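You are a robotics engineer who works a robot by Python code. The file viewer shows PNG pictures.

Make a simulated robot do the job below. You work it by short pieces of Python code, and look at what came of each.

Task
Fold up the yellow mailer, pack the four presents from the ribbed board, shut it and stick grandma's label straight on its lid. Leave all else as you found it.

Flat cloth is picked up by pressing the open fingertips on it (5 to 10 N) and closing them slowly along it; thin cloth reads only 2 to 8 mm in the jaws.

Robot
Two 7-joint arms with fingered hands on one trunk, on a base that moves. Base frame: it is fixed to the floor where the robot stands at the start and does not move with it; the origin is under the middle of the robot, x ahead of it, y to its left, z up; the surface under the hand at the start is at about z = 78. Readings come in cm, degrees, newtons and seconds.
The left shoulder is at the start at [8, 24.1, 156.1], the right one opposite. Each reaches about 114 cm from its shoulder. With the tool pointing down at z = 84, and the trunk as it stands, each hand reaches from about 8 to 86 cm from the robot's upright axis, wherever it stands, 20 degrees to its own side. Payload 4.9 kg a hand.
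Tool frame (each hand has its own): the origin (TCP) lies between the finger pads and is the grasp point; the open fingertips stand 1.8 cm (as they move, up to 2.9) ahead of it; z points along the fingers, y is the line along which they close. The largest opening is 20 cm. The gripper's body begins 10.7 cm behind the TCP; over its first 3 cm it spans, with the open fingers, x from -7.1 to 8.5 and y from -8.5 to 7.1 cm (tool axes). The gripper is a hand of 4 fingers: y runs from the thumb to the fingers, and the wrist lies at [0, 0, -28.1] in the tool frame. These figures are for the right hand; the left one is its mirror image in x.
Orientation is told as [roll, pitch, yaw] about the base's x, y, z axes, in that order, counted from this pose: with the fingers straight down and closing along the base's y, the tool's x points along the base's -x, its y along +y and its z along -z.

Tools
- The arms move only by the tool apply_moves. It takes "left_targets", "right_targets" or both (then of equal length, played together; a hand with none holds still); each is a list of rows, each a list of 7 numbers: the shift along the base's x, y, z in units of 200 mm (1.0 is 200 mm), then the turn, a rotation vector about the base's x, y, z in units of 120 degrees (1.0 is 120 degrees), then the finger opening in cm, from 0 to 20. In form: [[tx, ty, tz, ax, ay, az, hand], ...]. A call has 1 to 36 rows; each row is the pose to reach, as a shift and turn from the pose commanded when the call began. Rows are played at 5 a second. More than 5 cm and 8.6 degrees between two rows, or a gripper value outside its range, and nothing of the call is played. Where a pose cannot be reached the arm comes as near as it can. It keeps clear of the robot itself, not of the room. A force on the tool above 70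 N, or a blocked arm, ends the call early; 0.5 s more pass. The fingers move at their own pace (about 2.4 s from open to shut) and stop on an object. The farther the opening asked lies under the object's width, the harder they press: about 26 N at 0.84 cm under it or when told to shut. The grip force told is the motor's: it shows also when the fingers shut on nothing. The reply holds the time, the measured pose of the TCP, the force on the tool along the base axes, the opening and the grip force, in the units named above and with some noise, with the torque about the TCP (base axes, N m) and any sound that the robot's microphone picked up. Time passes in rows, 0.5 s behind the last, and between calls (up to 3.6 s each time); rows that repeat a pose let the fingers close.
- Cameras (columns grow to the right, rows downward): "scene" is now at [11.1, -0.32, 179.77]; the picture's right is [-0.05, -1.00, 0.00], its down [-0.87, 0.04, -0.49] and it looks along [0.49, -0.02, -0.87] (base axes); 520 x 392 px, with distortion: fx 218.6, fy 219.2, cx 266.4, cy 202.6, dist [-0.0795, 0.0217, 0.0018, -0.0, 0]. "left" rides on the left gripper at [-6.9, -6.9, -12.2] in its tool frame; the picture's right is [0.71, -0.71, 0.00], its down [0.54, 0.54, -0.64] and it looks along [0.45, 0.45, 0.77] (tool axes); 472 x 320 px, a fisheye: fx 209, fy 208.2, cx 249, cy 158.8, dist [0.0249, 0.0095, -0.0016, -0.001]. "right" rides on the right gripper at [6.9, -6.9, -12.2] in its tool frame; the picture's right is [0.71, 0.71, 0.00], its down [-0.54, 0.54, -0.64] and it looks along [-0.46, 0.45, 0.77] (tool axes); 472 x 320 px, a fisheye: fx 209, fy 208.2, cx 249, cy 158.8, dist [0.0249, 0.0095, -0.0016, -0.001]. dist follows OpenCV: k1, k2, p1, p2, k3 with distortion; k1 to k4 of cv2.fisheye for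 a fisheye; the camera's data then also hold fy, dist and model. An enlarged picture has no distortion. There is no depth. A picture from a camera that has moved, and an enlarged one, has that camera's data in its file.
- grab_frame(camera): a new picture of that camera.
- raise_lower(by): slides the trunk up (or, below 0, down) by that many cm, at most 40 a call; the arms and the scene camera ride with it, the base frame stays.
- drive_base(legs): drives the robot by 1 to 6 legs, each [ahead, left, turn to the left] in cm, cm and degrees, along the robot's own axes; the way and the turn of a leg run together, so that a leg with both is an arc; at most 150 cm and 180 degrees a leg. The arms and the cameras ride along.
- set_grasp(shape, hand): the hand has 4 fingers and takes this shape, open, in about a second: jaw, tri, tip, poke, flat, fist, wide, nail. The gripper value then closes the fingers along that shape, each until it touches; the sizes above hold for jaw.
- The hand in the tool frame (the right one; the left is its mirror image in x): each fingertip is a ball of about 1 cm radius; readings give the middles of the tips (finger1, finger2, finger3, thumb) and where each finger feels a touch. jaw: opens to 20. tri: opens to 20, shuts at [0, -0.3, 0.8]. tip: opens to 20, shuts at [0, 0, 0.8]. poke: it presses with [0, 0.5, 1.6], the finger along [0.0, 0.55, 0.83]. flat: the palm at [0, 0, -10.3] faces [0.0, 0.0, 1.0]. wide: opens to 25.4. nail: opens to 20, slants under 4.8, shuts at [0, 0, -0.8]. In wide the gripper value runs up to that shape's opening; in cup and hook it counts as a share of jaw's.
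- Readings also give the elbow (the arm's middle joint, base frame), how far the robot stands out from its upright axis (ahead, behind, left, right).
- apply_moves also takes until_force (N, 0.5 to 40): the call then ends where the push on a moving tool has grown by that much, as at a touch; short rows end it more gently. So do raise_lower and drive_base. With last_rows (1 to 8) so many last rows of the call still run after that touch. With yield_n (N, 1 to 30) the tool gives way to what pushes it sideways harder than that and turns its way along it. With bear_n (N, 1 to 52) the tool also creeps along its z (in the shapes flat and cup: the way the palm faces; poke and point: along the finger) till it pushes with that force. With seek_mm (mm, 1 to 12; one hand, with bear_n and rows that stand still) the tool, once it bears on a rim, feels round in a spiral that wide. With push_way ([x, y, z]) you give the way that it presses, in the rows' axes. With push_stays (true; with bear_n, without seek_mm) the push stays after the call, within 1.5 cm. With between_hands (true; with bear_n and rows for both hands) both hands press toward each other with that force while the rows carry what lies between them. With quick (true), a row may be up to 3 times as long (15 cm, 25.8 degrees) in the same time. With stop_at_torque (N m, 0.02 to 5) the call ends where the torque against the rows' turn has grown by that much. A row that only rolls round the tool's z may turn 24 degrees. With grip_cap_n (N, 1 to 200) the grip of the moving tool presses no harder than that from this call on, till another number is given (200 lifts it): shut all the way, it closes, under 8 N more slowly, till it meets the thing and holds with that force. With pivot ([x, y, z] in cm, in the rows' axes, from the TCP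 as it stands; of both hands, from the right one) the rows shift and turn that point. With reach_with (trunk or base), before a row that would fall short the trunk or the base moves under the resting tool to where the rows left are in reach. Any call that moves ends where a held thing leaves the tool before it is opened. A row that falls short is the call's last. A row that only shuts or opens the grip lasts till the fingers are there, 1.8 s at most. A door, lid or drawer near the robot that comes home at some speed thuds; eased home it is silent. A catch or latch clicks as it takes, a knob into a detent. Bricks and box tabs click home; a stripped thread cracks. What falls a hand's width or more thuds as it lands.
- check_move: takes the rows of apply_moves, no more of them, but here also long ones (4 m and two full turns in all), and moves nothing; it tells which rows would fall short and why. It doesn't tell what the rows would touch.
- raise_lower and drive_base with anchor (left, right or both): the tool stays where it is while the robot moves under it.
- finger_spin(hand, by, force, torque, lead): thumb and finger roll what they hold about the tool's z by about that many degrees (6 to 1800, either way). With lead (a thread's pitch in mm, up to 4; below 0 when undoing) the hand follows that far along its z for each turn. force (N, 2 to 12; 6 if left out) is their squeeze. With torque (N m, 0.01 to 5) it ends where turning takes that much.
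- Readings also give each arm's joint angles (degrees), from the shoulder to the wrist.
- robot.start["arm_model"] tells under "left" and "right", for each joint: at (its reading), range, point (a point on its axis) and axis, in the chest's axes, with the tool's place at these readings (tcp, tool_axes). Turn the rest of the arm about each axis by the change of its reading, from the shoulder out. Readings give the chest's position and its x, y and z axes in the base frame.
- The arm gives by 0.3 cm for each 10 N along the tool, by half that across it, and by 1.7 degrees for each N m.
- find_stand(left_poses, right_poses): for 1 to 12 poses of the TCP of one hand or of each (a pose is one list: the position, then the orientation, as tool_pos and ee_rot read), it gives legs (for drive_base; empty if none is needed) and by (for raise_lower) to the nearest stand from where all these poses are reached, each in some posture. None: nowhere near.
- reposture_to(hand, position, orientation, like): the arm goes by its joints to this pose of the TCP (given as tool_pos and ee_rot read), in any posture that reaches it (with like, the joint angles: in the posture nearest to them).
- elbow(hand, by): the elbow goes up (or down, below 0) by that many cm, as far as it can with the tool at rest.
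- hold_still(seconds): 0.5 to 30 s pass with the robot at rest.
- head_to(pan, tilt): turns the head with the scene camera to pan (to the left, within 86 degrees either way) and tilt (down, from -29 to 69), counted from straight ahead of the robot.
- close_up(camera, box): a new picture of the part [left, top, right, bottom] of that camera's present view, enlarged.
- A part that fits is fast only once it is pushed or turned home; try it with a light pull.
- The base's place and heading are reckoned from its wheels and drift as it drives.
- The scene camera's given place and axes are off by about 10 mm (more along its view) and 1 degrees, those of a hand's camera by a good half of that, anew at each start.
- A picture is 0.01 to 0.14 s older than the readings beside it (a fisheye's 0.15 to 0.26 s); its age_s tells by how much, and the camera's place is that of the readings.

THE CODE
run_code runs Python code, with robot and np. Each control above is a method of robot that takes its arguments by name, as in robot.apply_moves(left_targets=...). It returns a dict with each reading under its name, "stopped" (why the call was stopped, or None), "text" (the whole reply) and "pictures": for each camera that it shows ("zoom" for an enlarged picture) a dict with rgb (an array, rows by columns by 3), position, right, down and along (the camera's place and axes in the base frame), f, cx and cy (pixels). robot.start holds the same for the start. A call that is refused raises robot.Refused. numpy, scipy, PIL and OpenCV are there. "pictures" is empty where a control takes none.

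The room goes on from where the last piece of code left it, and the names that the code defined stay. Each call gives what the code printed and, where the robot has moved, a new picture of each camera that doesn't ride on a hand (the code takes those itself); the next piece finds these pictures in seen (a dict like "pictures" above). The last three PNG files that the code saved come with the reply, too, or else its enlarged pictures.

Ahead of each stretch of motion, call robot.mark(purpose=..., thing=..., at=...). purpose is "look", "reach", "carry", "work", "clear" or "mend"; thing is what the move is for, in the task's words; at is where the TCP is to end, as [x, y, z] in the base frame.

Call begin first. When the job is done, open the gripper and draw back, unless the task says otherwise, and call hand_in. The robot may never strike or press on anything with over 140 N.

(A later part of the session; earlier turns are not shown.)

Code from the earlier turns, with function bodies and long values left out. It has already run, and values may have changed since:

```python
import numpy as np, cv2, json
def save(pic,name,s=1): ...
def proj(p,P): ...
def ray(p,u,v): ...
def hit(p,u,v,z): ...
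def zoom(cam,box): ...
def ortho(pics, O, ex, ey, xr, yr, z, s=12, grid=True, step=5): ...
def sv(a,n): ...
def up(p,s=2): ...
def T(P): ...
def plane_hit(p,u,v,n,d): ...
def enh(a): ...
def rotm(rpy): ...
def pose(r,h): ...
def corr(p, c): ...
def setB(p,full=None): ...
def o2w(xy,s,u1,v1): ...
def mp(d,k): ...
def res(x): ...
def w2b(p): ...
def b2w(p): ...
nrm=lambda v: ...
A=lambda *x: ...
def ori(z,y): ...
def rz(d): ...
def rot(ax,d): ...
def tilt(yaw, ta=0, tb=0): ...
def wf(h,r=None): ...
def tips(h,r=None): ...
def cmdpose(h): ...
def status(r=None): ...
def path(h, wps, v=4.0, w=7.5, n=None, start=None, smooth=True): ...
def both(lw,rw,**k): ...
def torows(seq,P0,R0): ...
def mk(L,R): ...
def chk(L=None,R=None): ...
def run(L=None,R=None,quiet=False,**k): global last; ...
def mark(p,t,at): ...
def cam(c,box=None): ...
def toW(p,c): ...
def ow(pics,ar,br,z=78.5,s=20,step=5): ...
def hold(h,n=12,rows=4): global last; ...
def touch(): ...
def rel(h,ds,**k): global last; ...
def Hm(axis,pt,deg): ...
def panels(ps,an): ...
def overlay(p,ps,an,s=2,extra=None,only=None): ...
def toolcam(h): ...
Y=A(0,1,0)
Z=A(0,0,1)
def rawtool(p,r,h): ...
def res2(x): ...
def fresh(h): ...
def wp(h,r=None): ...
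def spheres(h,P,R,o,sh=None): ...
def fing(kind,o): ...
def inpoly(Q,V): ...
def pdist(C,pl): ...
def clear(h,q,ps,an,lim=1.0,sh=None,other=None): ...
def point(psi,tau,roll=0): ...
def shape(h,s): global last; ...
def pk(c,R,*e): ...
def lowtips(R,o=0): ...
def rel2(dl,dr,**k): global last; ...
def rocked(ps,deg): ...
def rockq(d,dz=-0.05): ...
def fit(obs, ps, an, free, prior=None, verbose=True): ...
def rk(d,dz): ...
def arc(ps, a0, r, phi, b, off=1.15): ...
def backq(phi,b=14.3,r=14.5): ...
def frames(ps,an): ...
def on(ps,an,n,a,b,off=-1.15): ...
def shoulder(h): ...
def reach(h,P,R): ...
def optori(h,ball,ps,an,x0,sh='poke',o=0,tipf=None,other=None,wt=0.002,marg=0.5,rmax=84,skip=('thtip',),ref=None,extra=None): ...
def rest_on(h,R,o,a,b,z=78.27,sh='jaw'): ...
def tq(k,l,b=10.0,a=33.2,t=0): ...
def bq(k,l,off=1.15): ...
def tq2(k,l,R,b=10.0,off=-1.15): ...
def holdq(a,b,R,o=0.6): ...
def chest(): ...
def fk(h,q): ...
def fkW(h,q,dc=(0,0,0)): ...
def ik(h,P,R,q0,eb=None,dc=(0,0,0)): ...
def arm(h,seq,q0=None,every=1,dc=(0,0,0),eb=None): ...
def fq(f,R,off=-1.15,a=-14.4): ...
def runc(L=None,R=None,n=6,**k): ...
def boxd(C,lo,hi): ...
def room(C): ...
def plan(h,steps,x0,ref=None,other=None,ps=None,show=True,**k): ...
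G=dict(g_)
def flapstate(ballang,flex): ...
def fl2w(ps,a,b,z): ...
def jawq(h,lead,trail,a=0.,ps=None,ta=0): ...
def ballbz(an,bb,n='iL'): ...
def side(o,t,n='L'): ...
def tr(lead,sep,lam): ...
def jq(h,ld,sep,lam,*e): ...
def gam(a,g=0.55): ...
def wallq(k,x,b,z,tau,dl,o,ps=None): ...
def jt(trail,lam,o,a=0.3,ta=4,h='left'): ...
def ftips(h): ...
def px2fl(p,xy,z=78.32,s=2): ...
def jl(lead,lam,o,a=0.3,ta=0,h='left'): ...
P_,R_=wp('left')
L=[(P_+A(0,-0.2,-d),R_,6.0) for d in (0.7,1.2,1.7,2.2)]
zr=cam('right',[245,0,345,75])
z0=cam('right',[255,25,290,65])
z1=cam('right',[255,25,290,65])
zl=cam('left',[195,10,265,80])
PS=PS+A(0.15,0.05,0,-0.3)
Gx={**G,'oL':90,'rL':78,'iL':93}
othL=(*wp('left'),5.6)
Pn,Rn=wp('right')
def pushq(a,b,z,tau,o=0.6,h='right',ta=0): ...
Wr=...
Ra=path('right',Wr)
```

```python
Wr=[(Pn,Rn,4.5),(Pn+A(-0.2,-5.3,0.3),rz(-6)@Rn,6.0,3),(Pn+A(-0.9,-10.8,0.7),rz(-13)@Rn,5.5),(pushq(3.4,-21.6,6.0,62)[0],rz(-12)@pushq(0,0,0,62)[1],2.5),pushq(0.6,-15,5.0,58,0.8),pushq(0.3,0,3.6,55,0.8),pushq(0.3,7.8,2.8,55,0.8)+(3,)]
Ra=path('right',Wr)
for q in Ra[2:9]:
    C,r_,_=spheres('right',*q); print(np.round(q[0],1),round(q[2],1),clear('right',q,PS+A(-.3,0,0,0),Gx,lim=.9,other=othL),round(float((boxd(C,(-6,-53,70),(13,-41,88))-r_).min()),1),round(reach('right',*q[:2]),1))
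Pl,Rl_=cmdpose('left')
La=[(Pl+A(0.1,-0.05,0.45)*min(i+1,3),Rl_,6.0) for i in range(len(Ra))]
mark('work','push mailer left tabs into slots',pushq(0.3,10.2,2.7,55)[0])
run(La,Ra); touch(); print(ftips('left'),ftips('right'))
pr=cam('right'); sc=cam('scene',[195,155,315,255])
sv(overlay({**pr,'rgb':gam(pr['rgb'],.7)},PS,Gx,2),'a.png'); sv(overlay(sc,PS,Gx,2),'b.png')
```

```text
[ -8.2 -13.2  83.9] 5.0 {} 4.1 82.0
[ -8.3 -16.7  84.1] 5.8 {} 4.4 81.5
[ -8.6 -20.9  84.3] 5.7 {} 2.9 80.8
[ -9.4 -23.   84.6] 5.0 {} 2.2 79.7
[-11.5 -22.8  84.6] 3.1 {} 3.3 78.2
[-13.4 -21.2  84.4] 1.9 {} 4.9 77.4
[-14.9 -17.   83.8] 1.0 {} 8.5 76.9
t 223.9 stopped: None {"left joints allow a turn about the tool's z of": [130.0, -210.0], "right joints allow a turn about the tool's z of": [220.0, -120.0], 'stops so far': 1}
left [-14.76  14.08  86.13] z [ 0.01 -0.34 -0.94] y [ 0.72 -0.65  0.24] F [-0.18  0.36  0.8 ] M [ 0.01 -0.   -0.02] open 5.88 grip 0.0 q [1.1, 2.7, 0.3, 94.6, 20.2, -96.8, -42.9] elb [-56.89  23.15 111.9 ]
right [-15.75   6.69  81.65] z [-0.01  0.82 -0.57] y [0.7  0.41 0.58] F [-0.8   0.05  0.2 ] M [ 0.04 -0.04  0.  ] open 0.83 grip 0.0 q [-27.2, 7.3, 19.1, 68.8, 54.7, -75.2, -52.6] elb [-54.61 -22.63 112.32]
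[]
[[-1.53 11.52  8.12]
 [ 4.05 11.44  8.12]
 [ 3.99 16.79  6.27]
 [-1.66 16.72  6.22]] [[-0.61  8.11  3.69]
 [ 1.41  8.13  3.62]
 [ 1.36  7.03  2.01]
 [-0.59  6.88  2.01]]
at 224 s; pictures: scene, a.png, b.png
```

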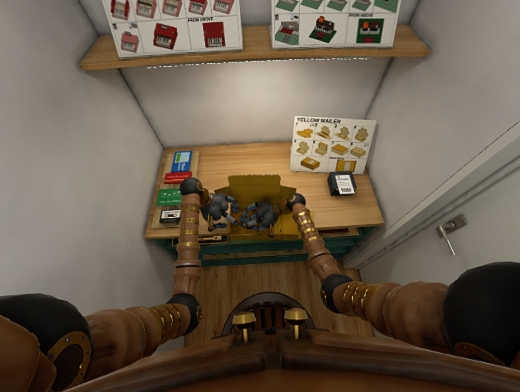

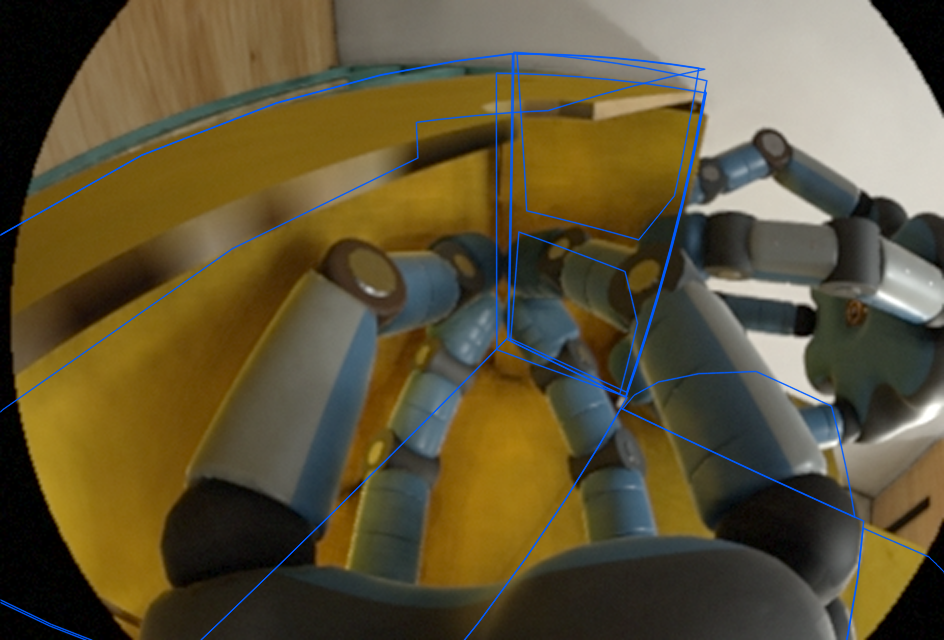

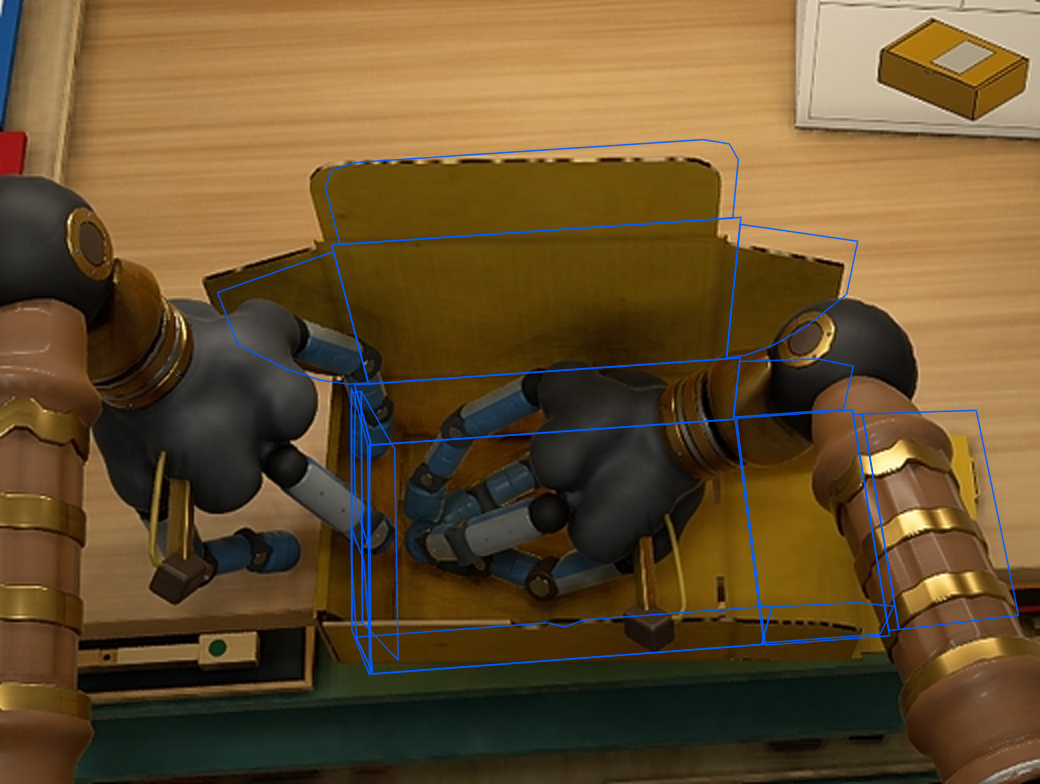

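```python
pl=cam('left'); zr=cam('right',[235,30,375,125])
sv(enh(gam(up(pl,2),.8)),'a.png'); sv(enh(gam(up(zr,2),.7)),'b.png'); sv(enh(up(sc,2)),'c.png')
```

```text
at 224 s; pictures: a.png, b.png, c.png
```

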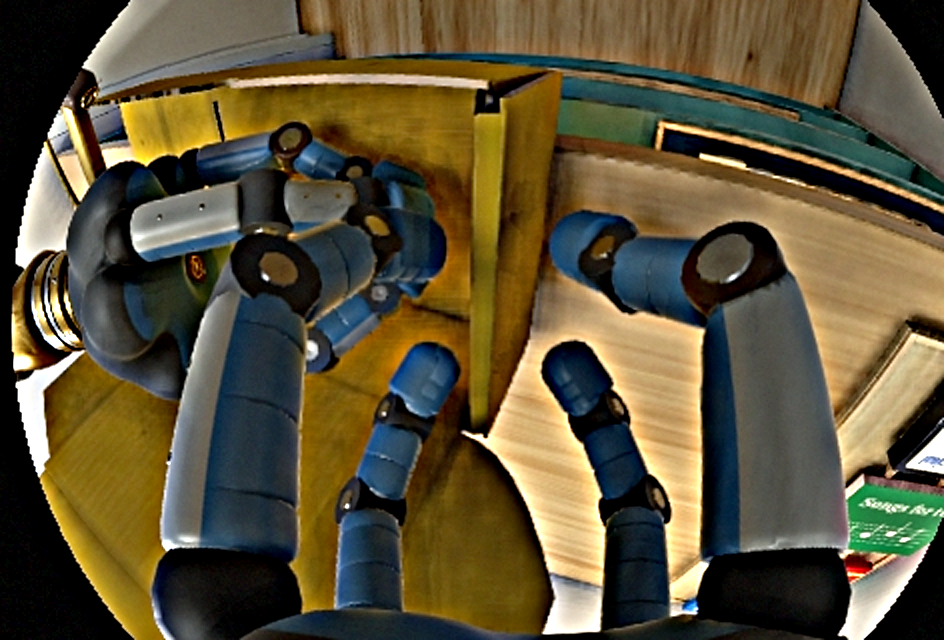

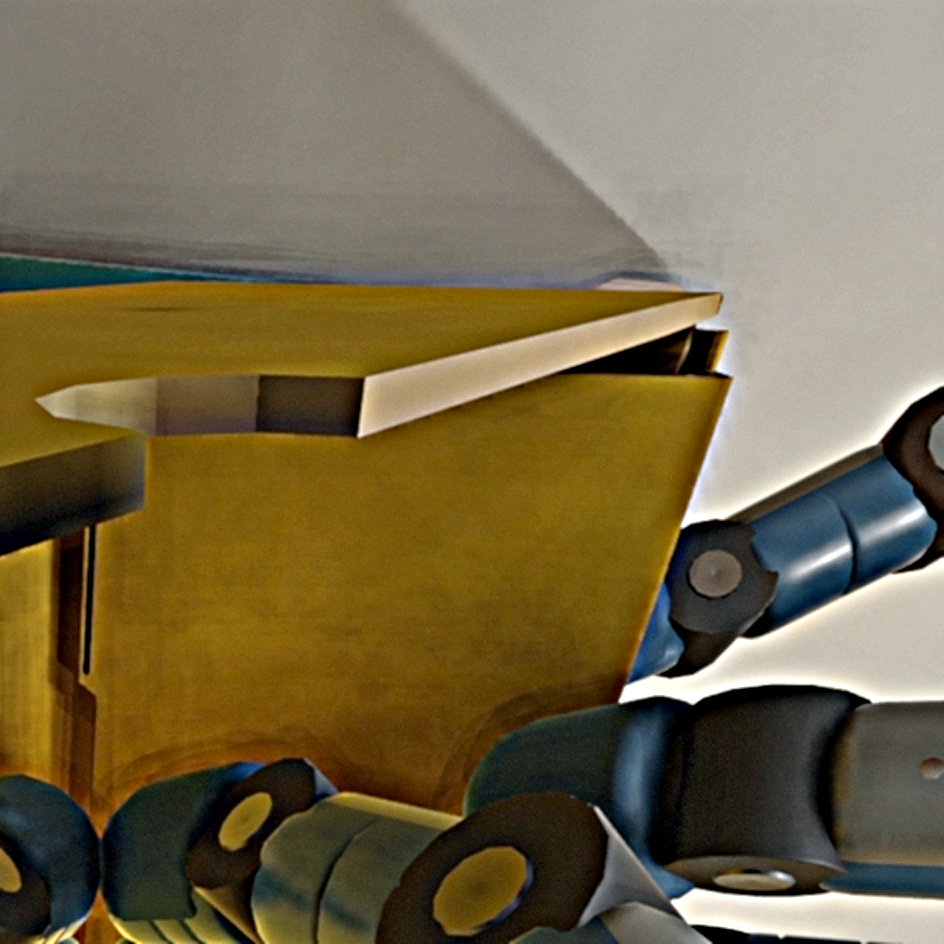

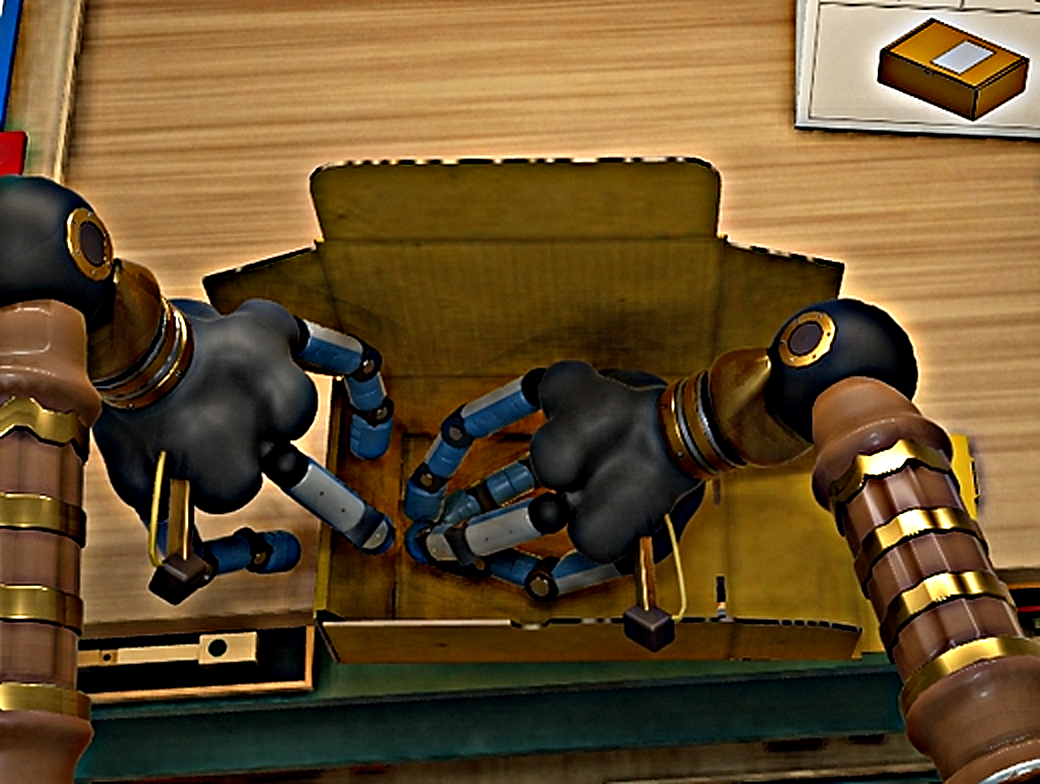

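```python
PSn,Gn=fit([(sc,2,[('f',6,(337,662)),('f',5,(323,623)),('oL',1,(314,609)),('wL',5,(204,277)),('wR',5,(843,264)),('iR',2,(967,436)),('efR',4,(858,658)),('f',(1,5),(700,621)),('l',(0,3),(440,377)),('iL',(1,2),(398,480))]),
 (pl,2,[('f',5,(487,85)),('oL',1,(503,97)),('oL',0,(559,70)),('rL',1,(476,113)),('oL',2,(486,434))]),
 (zr,2,[('f',5,(720,303)),('oL',1,(724,334)),('rL',1,(727,377)),('f',4,(362,406)),('f',2,(145,470)),('iL',(1,2),(96,700))])],PS+A(0,1.8,0,-3),{**Gx,'rL':70},['a','b','yaw','k','f','oL','iL','l'],prior={'k':3,'f':3,'oL':6,'l':3})
pn_=panels((0,0,0,0),Gn); print(pn_['rL'][:2],pn_['iL'][1])
PS=PSn; G.update(k=Gn['k'],l=Gn['l'],f=Gn['f']); print(ftips('left'),ftips('right'))
sv(overlay(pl,PS,Gn,2),'a.png'); sv(overlay(sc,PS,Gn,2),'b.png')
```

```text
{'a': (-15.65, 0.1), 'b': (1.02, 0.1), 'yaw': (-3.44, 0.2), 'k': (90.71, 1.1), 'f': (87.09, 0.6), 'oL': (88.16, 0.7), 'iL': (89.94, 1.4), 'l': (-1.47, 1.8)} rms cm 0.13
[[-7.7  12.65  7.85]
 [-7.7  12.05  8.09]] [-7.36  9.18  0.96]
[[-2.37 10.    8.12]
 [ 3.21 10.32  8.12]
 [ 2.77 15.66  6.27]
 [-2.86 15.18  6.22]] [[-1.2   6.68  3.69]
 [ 0.81  6.84  3.62]
 [ 0.84  5.73  2.01]
 [-1.09  5.45  2.01]]
at 224 s; pictures: a.png, b.png
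```

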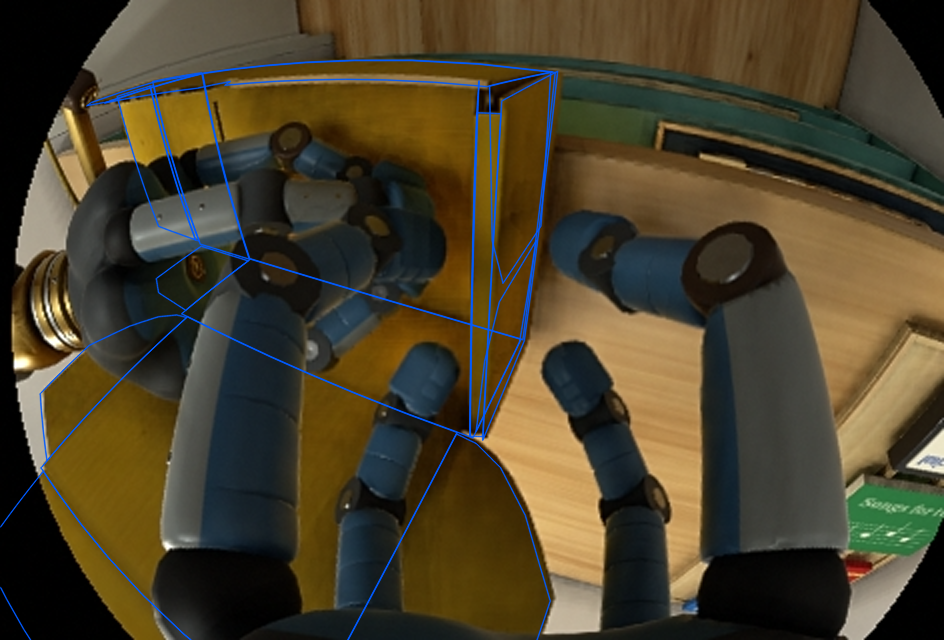

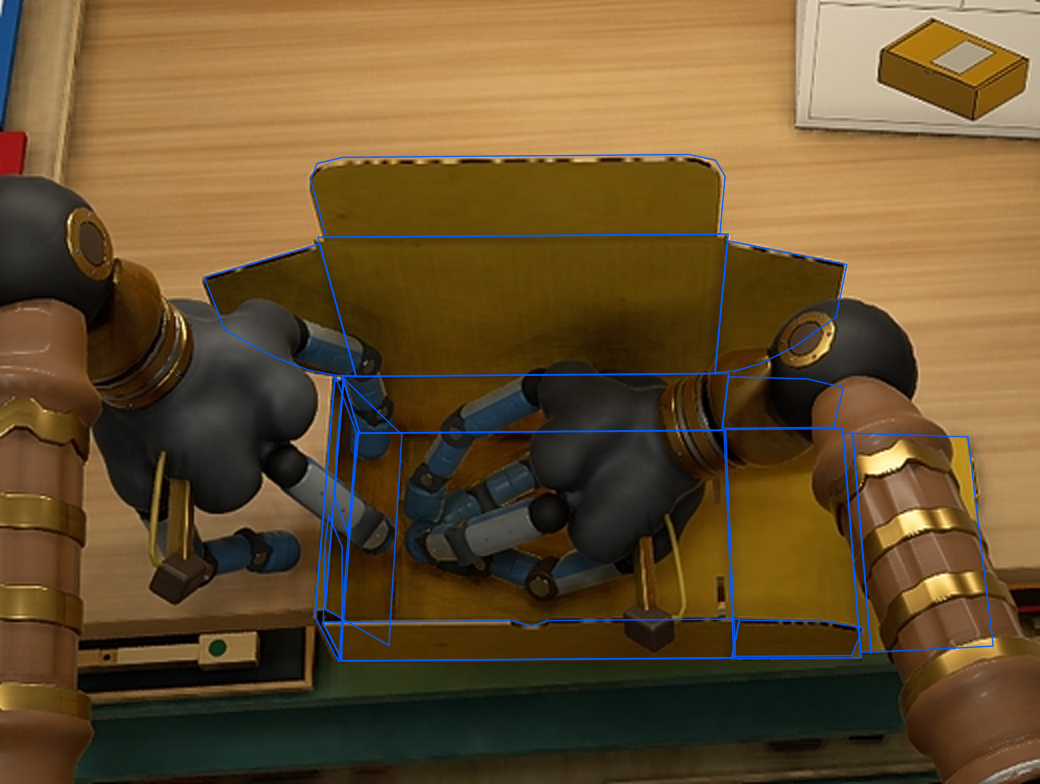

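```python
Wt=[jl((10.3,9.5),20,6.0,0.5),jl((12.25,9.8),20,6.0,0.5),jl((12.25,9.2),20,6.0,0.5),jl((12.05,8.45),20,6.0,0.5)]
La=path('left',[w+(s_,) for w,s_ in zip(Wt,(1.6,1.6,.7,.45))])
Ra=path('right',[pushq(0,7.9,2.7,55,0.8)],n=len(La))
print([clear('left',q,PS,Gn,lim=.5,other=Ra[-1]) for q in La])
run(La,Ra); touch(); print(ftips('left'),ftips('right'))
pl=cam('left'); zr=cam('right',[235,30,375,125])
sv(overlay(pl,PS,{**Gn,'oL':90,'rL':78},2),'a.png'); sv(enh(gam(up(zr,2),.7)),'b.png')
```

```text
[{'hands:f2tip-f2m': 2.2}, {}, {'oL:f1tip': 0.4, 'oL:f2tip': 0.4, 'rL:f1tip': 0.1, 'rL:f2tip': 0.1, 'iL:f1tip': 0.1, 'iL:f2tip': 0.1}, {'oL:f1tip': -0.0, 'oL:f2tip': -0.0, 'rL:f1d': 0.4, 'rL:f1tip': -0.4, 'rL:f2d': 0.4, 'rL:f2tip': -0.4, 'iL:f1d': 0.4, 'iL:f1tip': -0.4, 'iL:f2d': 0.4, 'iL:f2tip': -0.4}, {'efL:f1tip': 0.3, 'ekL:f2tip': 0.2, 'oL:f1d': 0.4, 'oL:f1tip': -0.2, 'oL:f2d': 0.4, 'oL:f2tip': -0.2, 'rL:f1d': 0.0, 'rL:f1tip': -0.7, 'rL:f2d': 0.0, 'rL:f2tip': -0.7, 'iL:f1d': 0.0, 'iL:f1tip': -0.7, 'iL:f2d': 0.0, 'iL:f2tip': -0.7}]
t 225.3 stopped: None {'left_touch': [[-3.92, -0.5, 1.86], [0.4, 3.77, 1.79], None, None], "left joints allow a turn about the tool's z of": [120.0, -220.0], "right joints allow a turn about the tool's z of": [220.0, -120.0], 'stops so far': 1}
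left [-14.29  16.07  87.08] z [-0.02 -0.35 -0.93] y [ 0.66 -0.71  0.25] F [-2.01  0.69 14.1 ] M [-0.4   0.15 -0.05] open 6.04 grip 0.0 q [2.8, 4.9, 1.4, 93.1, 20.9, -100.2, -49.3] elb [-54.94  23.2  111.64]
right [-15.48   8.58  81.49] z [ 0.05  0.82 -0.58] y [0.73 0.37 0.58] F [ 0.17 -0.58 -0.4 ] M [-0.01 -0.04  0.01] open 0.83 grip 0.0 q [-29.3, 6.1, 18.0, 69.8, 55.4, -69.7, -48.8] elb [-55.12 -22.11 111.9 ]
[('left_touch', [[-3.92, -0.5, 1.86], [0.4, 3.77, 1.79], None, None])]
[[-2.47 12.07  9.19]
 [ 3.21 11.98  9.19]
 [ 3.22 17.33  7.19]
 [-2.43 17.31  7.16]] [[-1.09  8.48  3.44]
 [ 0.93  8.51  3.37]
 [ 0.89  7.39  1.77]
 [-1.06  7.24  1.77]]
at 225 s; pictures: scene, a.png, b.png
```

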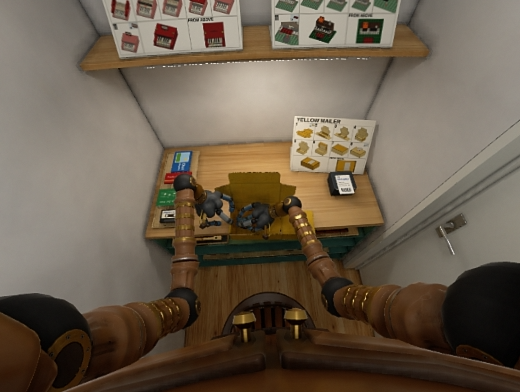

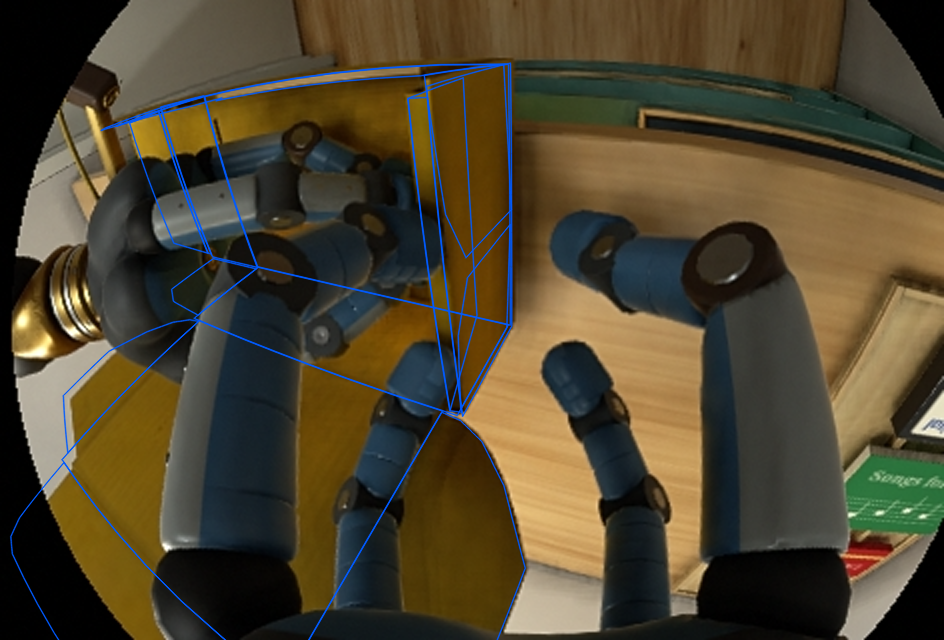

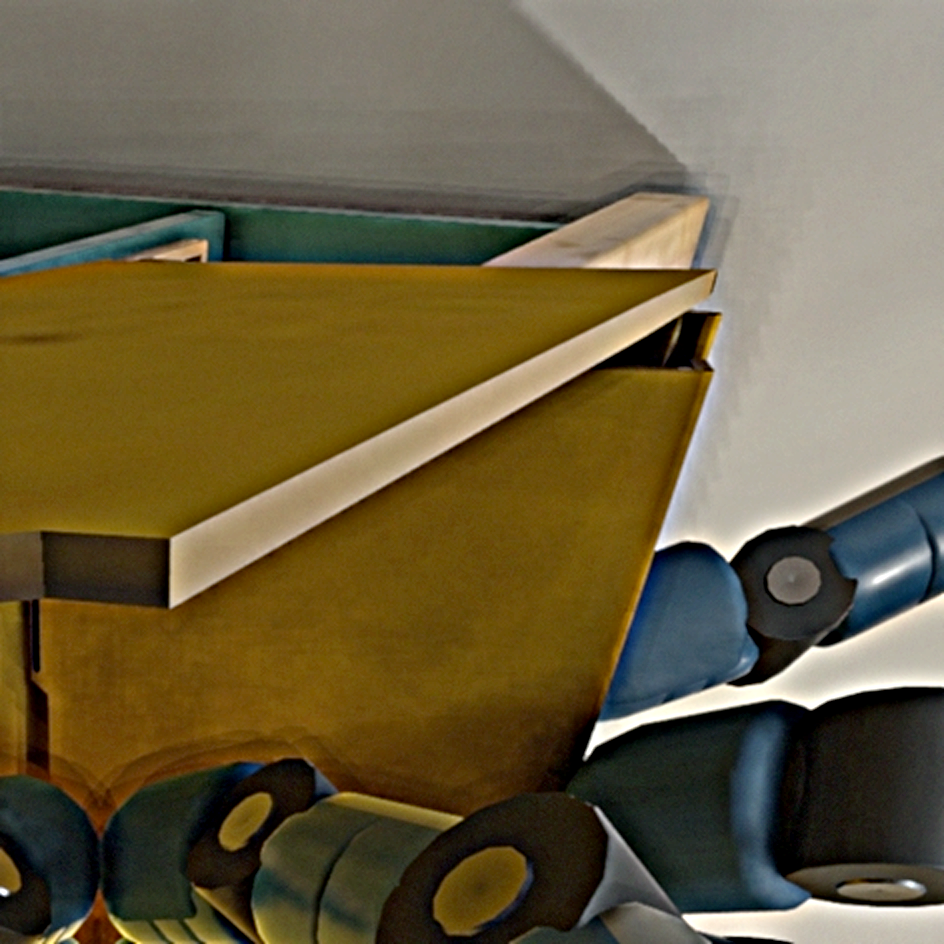

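```python
d_=rz(PS[3])@Y
rel('right',[d_*x for x in (0.7,1.2,1.55,1.85,2.1,2.35)],until_force=13); touch(); print(ftips('left'),ftips('right'))
pl=cam('left'); zr=cam('right',[225,30,365,125])
sv(overlay(pl,PS,{**Gn,**side(90,180)},2),'a.png'); sv(enh(gam(up(zr,2),.7)),'b.png')
```

```text
t 227.1 stopped: None {'left_touch': [[-3.54, -0.67, 1.87], [0.51, 3.7, 1.96], None, None], 'right_touch': [[0.86, 0.22, 1.6], [0.29, 0.97, 1.72], None, None], "right joints allow a turn about the tool's z of": [220.0, -120.0], 'stops so far': 1}
left [-14.32  16.1   87.24] z [-0.02 -0.35 -0.93] y [ 0.66 -0.71  0.25] F [-1.66  4.53 15.3 ] M [-0.38  0.15 -0.11] open 5.86 grip 0.1 q [2.9, 4.8, 1.5, 93.2, 20.9, -100.2, -49.4] elb [-54.94  23.2  111.64]
right [-15.22  10.39  81.56] z [ 0.05  0.82 -0.58] y [0.73 0.36 0.58] F [-0.79 -8.4   1.1 ] M [0.02 0.01 0.01] open 0.77 grip 0.1 q [-30.4, 6.9, 17.0, 69.1, 55.4, -67.8, -47.5] elb [-54.65 -21.7  112.22]
[('left_touch', [[-3.54, -0.67, 1.87], [0.51, 3.7, 1.96], None, None]), ('right_touch', [[0.86, 0.22, 1.6], [0.29, 0.97, 1.72], None, None])]
[[-2.22 12.33  9.08]
 [ 3.22 12.21  9.13]
 [ 3.31 17.28  7.29]
 [-2.34 17.25  7.26]] [[-1.01 10.23  3.54]
 [ 0.82 10.26  3.44]
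 [ 0.78  9.31  1.9 ]
 [-1.04  9.2   1.95]]
at 227 s; pictures: scene, a.png, b.png
```

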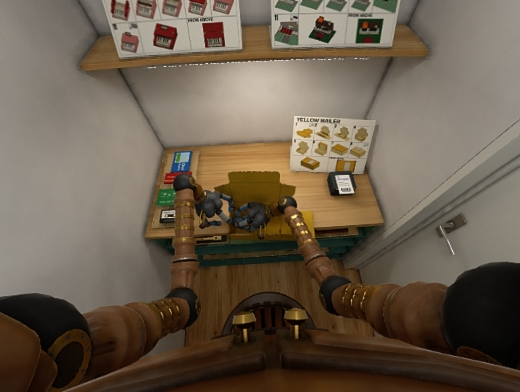

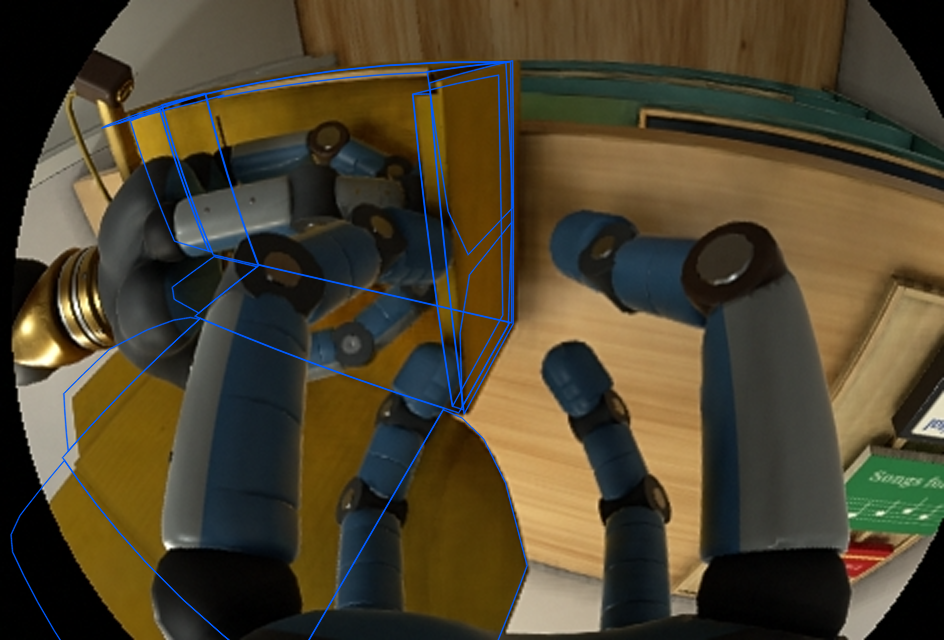

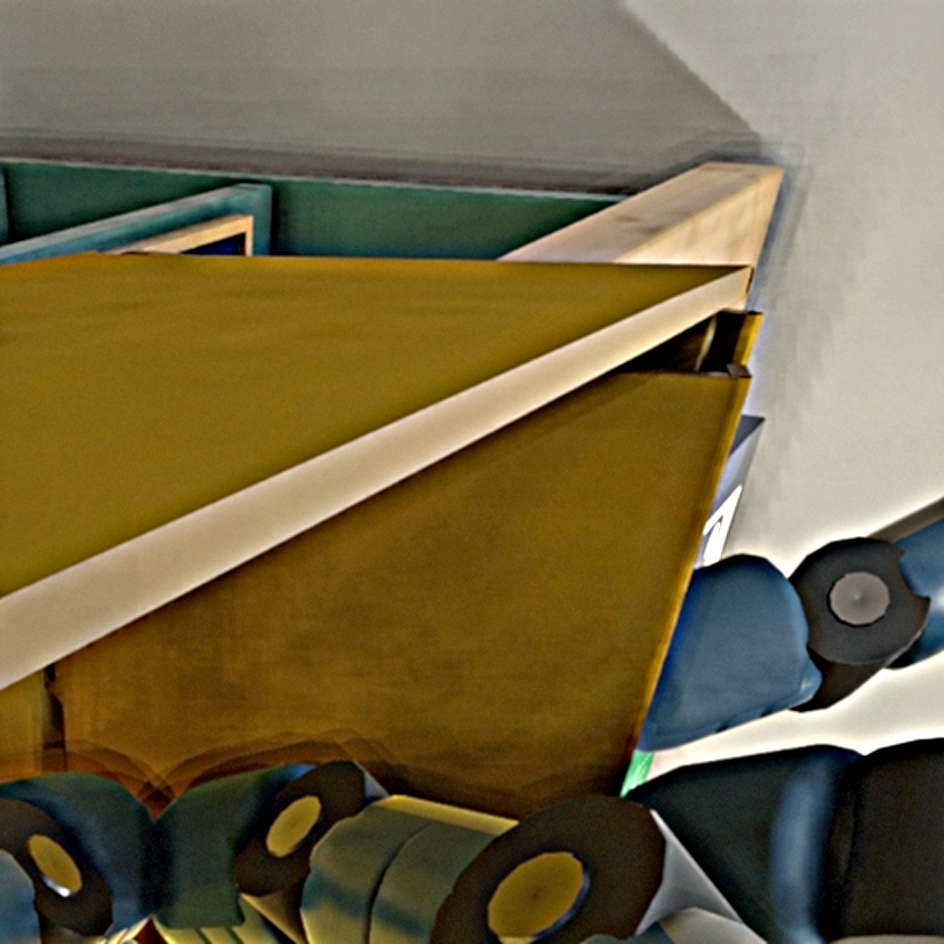

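```python
rel2([-d_*0.1*i+Z*0.07*min(i,3) for i in range(1,5)],[d_*0.25*i-Z*0.06*i for i in range(1,5)]); touch(); print(ftips('left'),ftips('right'))
pl=cam('left'); zr=cam('right',[225,30,365,125]); sc=cam('scene',[205,195,245,245])
sv(overlay(pl,PS,{**Gn,**side(90,180)},2),'a.png'); sv(enh(gam(up(zr,2),.7)),'b.png'); sv(enh(gam(up(sc,2),.7)),'c.png')
```

```text
t 228.4 stopped: None {'left_touch': [None, [0.89, 3.37, 1.69], None, None], 'right_touch': [[1.44, 0.81, 1.98], [0.67, 2.01, 1.31], None, None], "left joints allow a turn about the tool's z of": [120.0, -220.0], "right joints allow a turn about the tool's z of": [220.0, -120.0], 'stops so far': 1}
left [-14.18  15.91  87.14] z [-0.01 -0.35 -0.94] y [ 0.67 -0.7   0.25] F [ 1.62  5.8  10.7 ] M [-0.18 -0.31  0.21] open 5.98 grip 0.1 q [2.5, 4.5, 1.2, 93.8, 20.6, -99.6, -48.6] elb [-55.26  23.24 112.22]
right [-15.19  11.47  81.16] z [ 0.05  0.81 -0.58] y [0.73 0.37 0.58] F [ 0.48 -6.67 -1.7 ] M [-0.   -0.04 -0.13] open 0.74 grip 0.0 q [-31.0, 7.4, 16.6, 68.0, 55.5, -66.6, -47.3] elb [-54.23 -21.41 112.12]
[('left_touch', [None, [0.89, 3.37, 1.69], None, None]), ('right_touch', [[1.44, 0.81, 1.98], [0.67, 2.01, 1.31], None, None])]
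[[-2.47 11.34  9.22]
 [ 3.38 12.37  9.3 ]
 [ 3.43 17.17  7.34]
 [-2.22 17.1   7.26]] [[-1.08 11.77  3.51]
 [ 0.79 11.72  3.32]
 [ 0.87 10.42  1.71]
 [-1.06 10.29  1.7 ]]
at 228 s; pictures: scene, a.png, b.png, c.png
```

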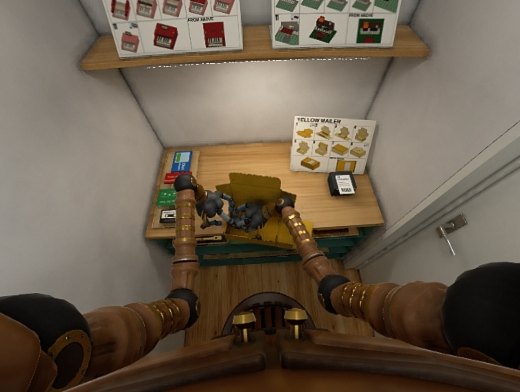

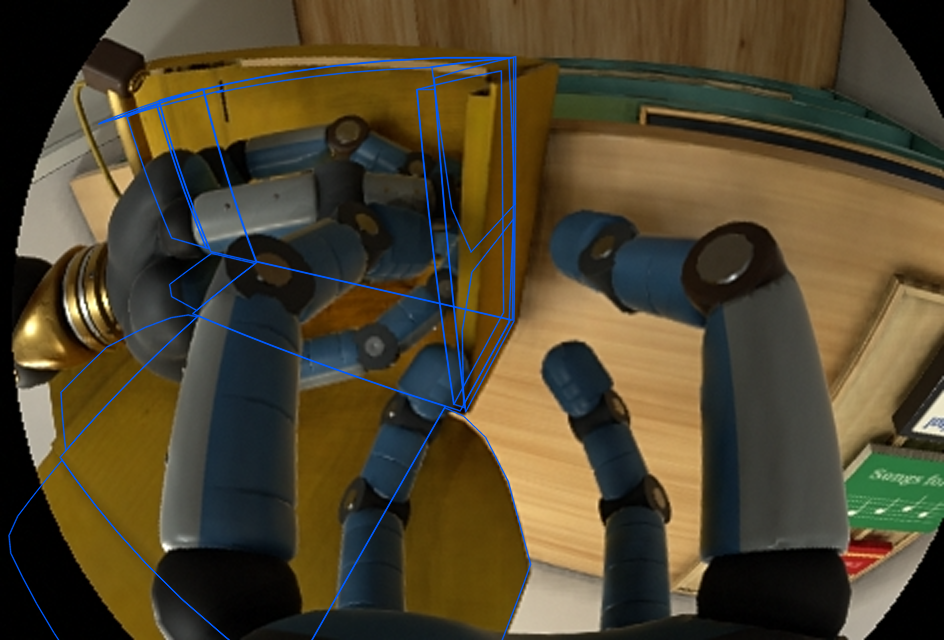

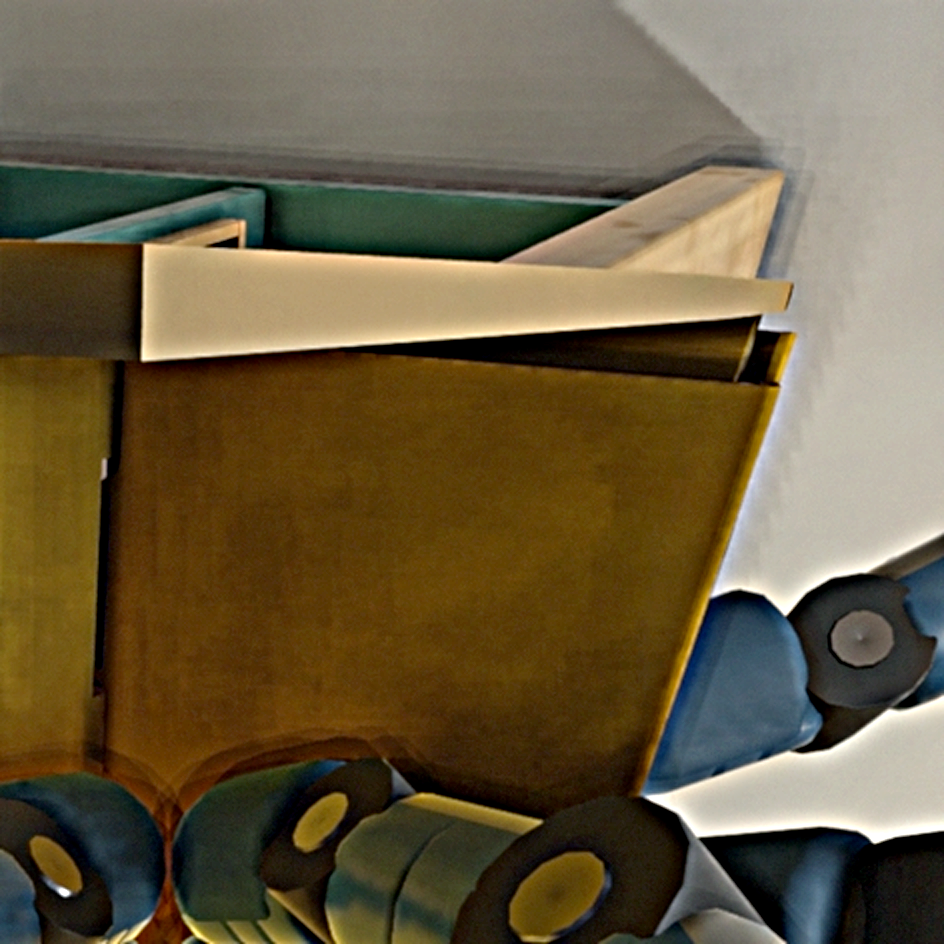

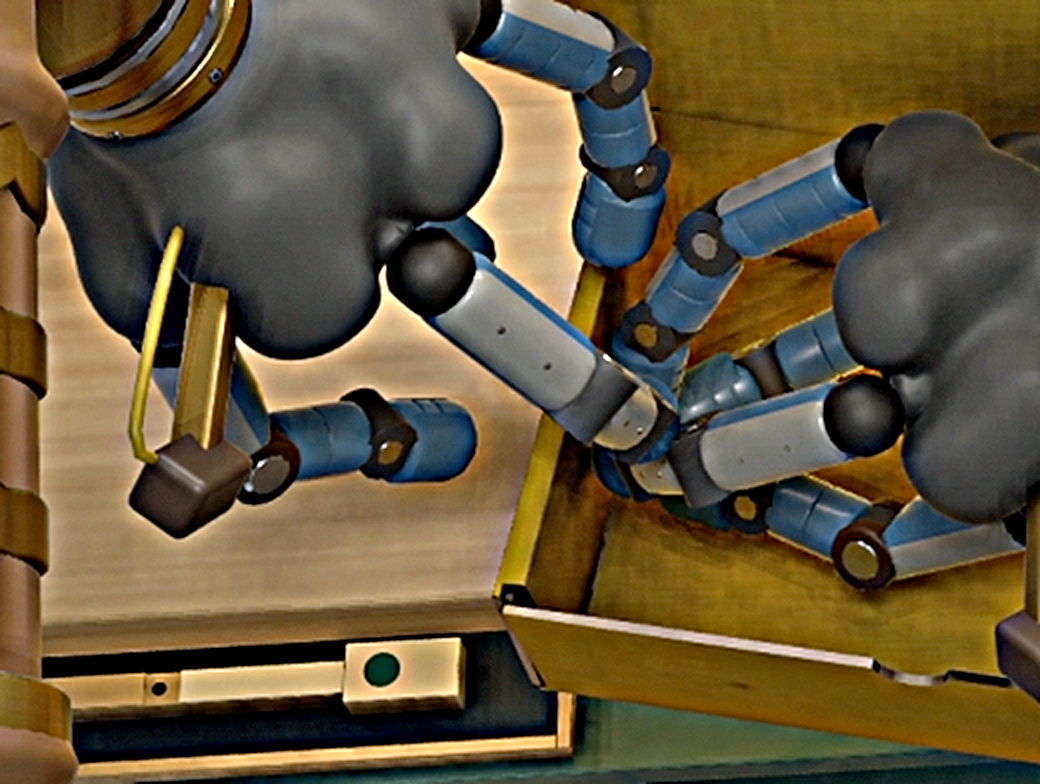

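```python
z1=cam('right',[215,75,265,140]); sc=cam('scene',[195,155,315,265]); pr=cam('right')
sv(enh(gam(up(z1,2),.6)),'a.png'); sv(enh(up(sc,2)),'b.png'); sv(enh(gam(up(pr,2),.7)),'c.png')
```

```text
at 228 s; pictures: a.png, b.png, c.png
```

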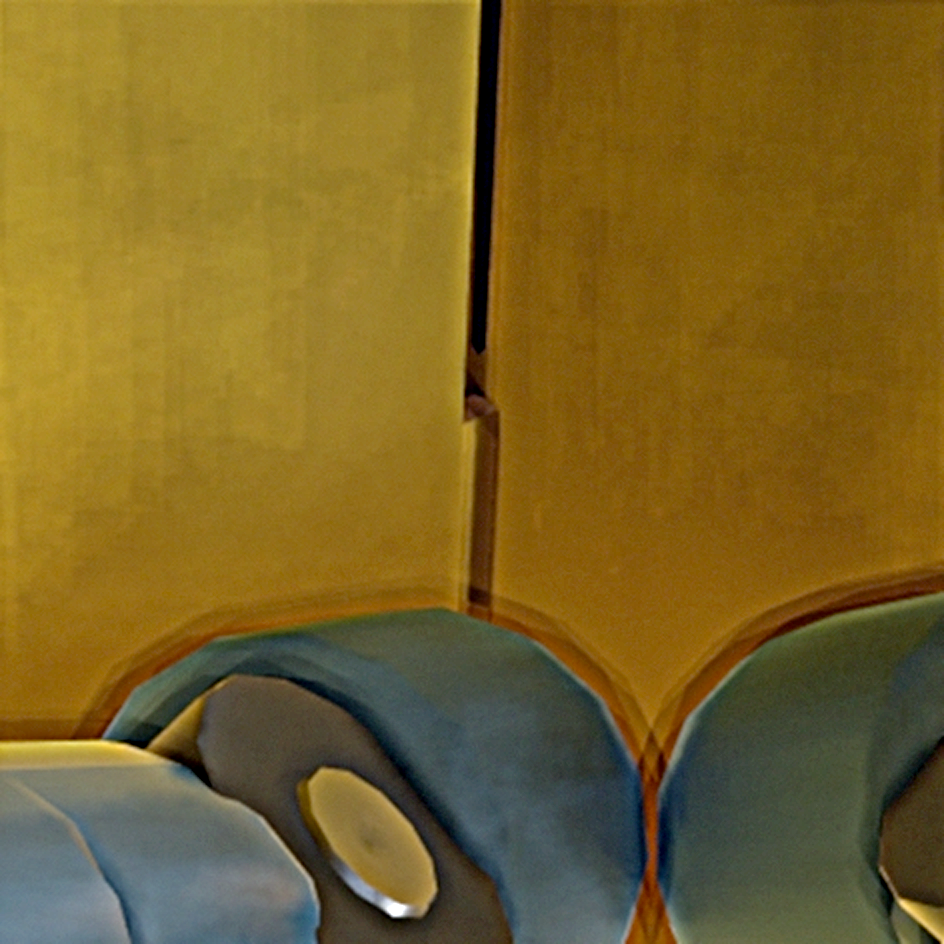

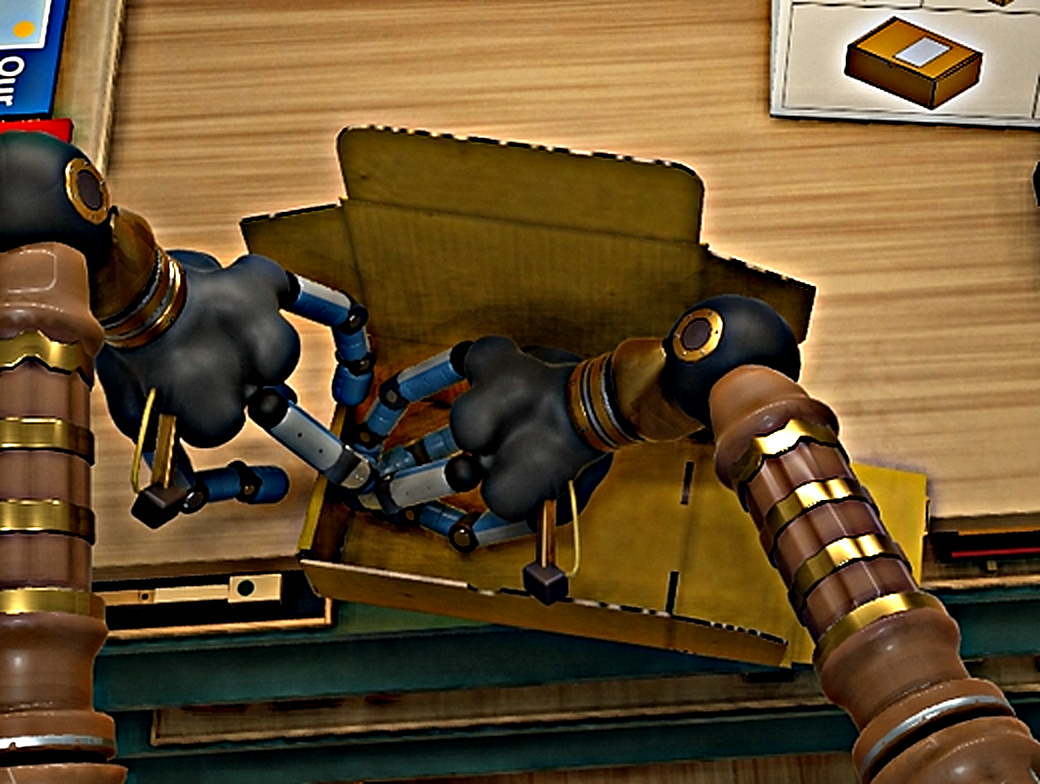

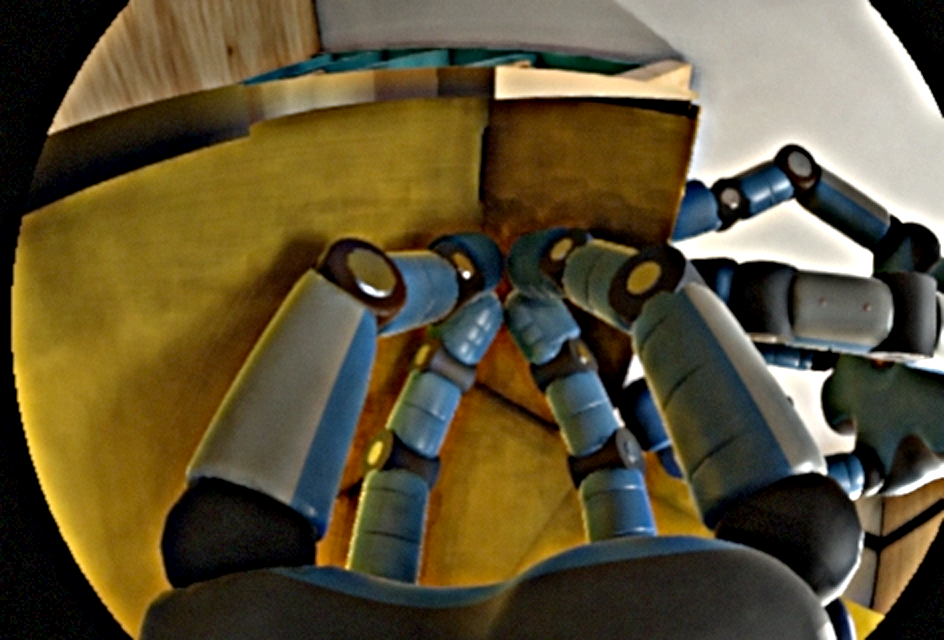

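```python
rel2([Z*-0.27*i+d_*0.04*i for i in range(1,4)],[Z*-0.04*i-d_*0.04*i for i in range(1,4)]); touch(); print(ftips('left'),ftips('right'))
z2=cam('right',[215,75,265,140]); sc=cam('scene',[195,155,315,265]); pl=cam('left')
sv(np.hstack([enh(gam(up(z1,2),.6))[:620,300:700],enh(gam(up(z2,2),.6))[:620,300:700]]),'a.png'); sv(enh(up(sc,2)),'b.png'); sv(enh(gam(up(pl,2),.7)),'c.png')
```

```text
t 229.4 stopped: None {'left_touch': [None, [-0.62, 3.9, 1.97], None, None], 'right_touch': [None, [0.53, 4.85, -1.93], None, None], "left joints allow a turn about the tool's z of": [120.0, -220.0], "right joints allow a turn about the tool's z of": [220.0, -120.0], 'stops so far': 1}
left [-14.2   15.73  86.06] z [-0.02 -0.35 -0.94] y [ 0.67 -0.7   0.24] F [0.96 2.81 3.3 ] M [-0.11 -0.07  0.12] open 5.94 grip 0.0 q [2.5, 4.4, 1.1, 92.3, 20.4, -98.4, -48.9] elb [-55.26  23.24 112.22]
right [-15.16  11.69  81.12] z [ 0.05  0.82 -0.57] y [0.73 0.36 0.58] F [-2.01 -4.54 -4.2 ] M [ 0.14  0.08 -0.09] open 0.75 grip 0.1 q [-31.0, 7.5, 16.6, 67.5, 55.8, -66.4, -47.6] elb [-54.23 -21.41 112.12]
[('left_touch', [None, [-0.62, 3.9, 1.97], None, None]), ('right_touch', [None, [0.53, 4.85, -1.93], None, None])]
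[[-2.31 11.74  8.12]
 [ 3.38 11.71  8.1 ]
 [ 3.33 17.    6.16]
 [-2.32 16.94  6.12]] [[-1.06 11.66  3.04]
 [ 0.8  11.59  3.01]
 [ 0.88 10.51  1.37]
 [-1.05 10.38  1.37]]
at 229 s; pictures: scene, a.png, b.png, c.png
```

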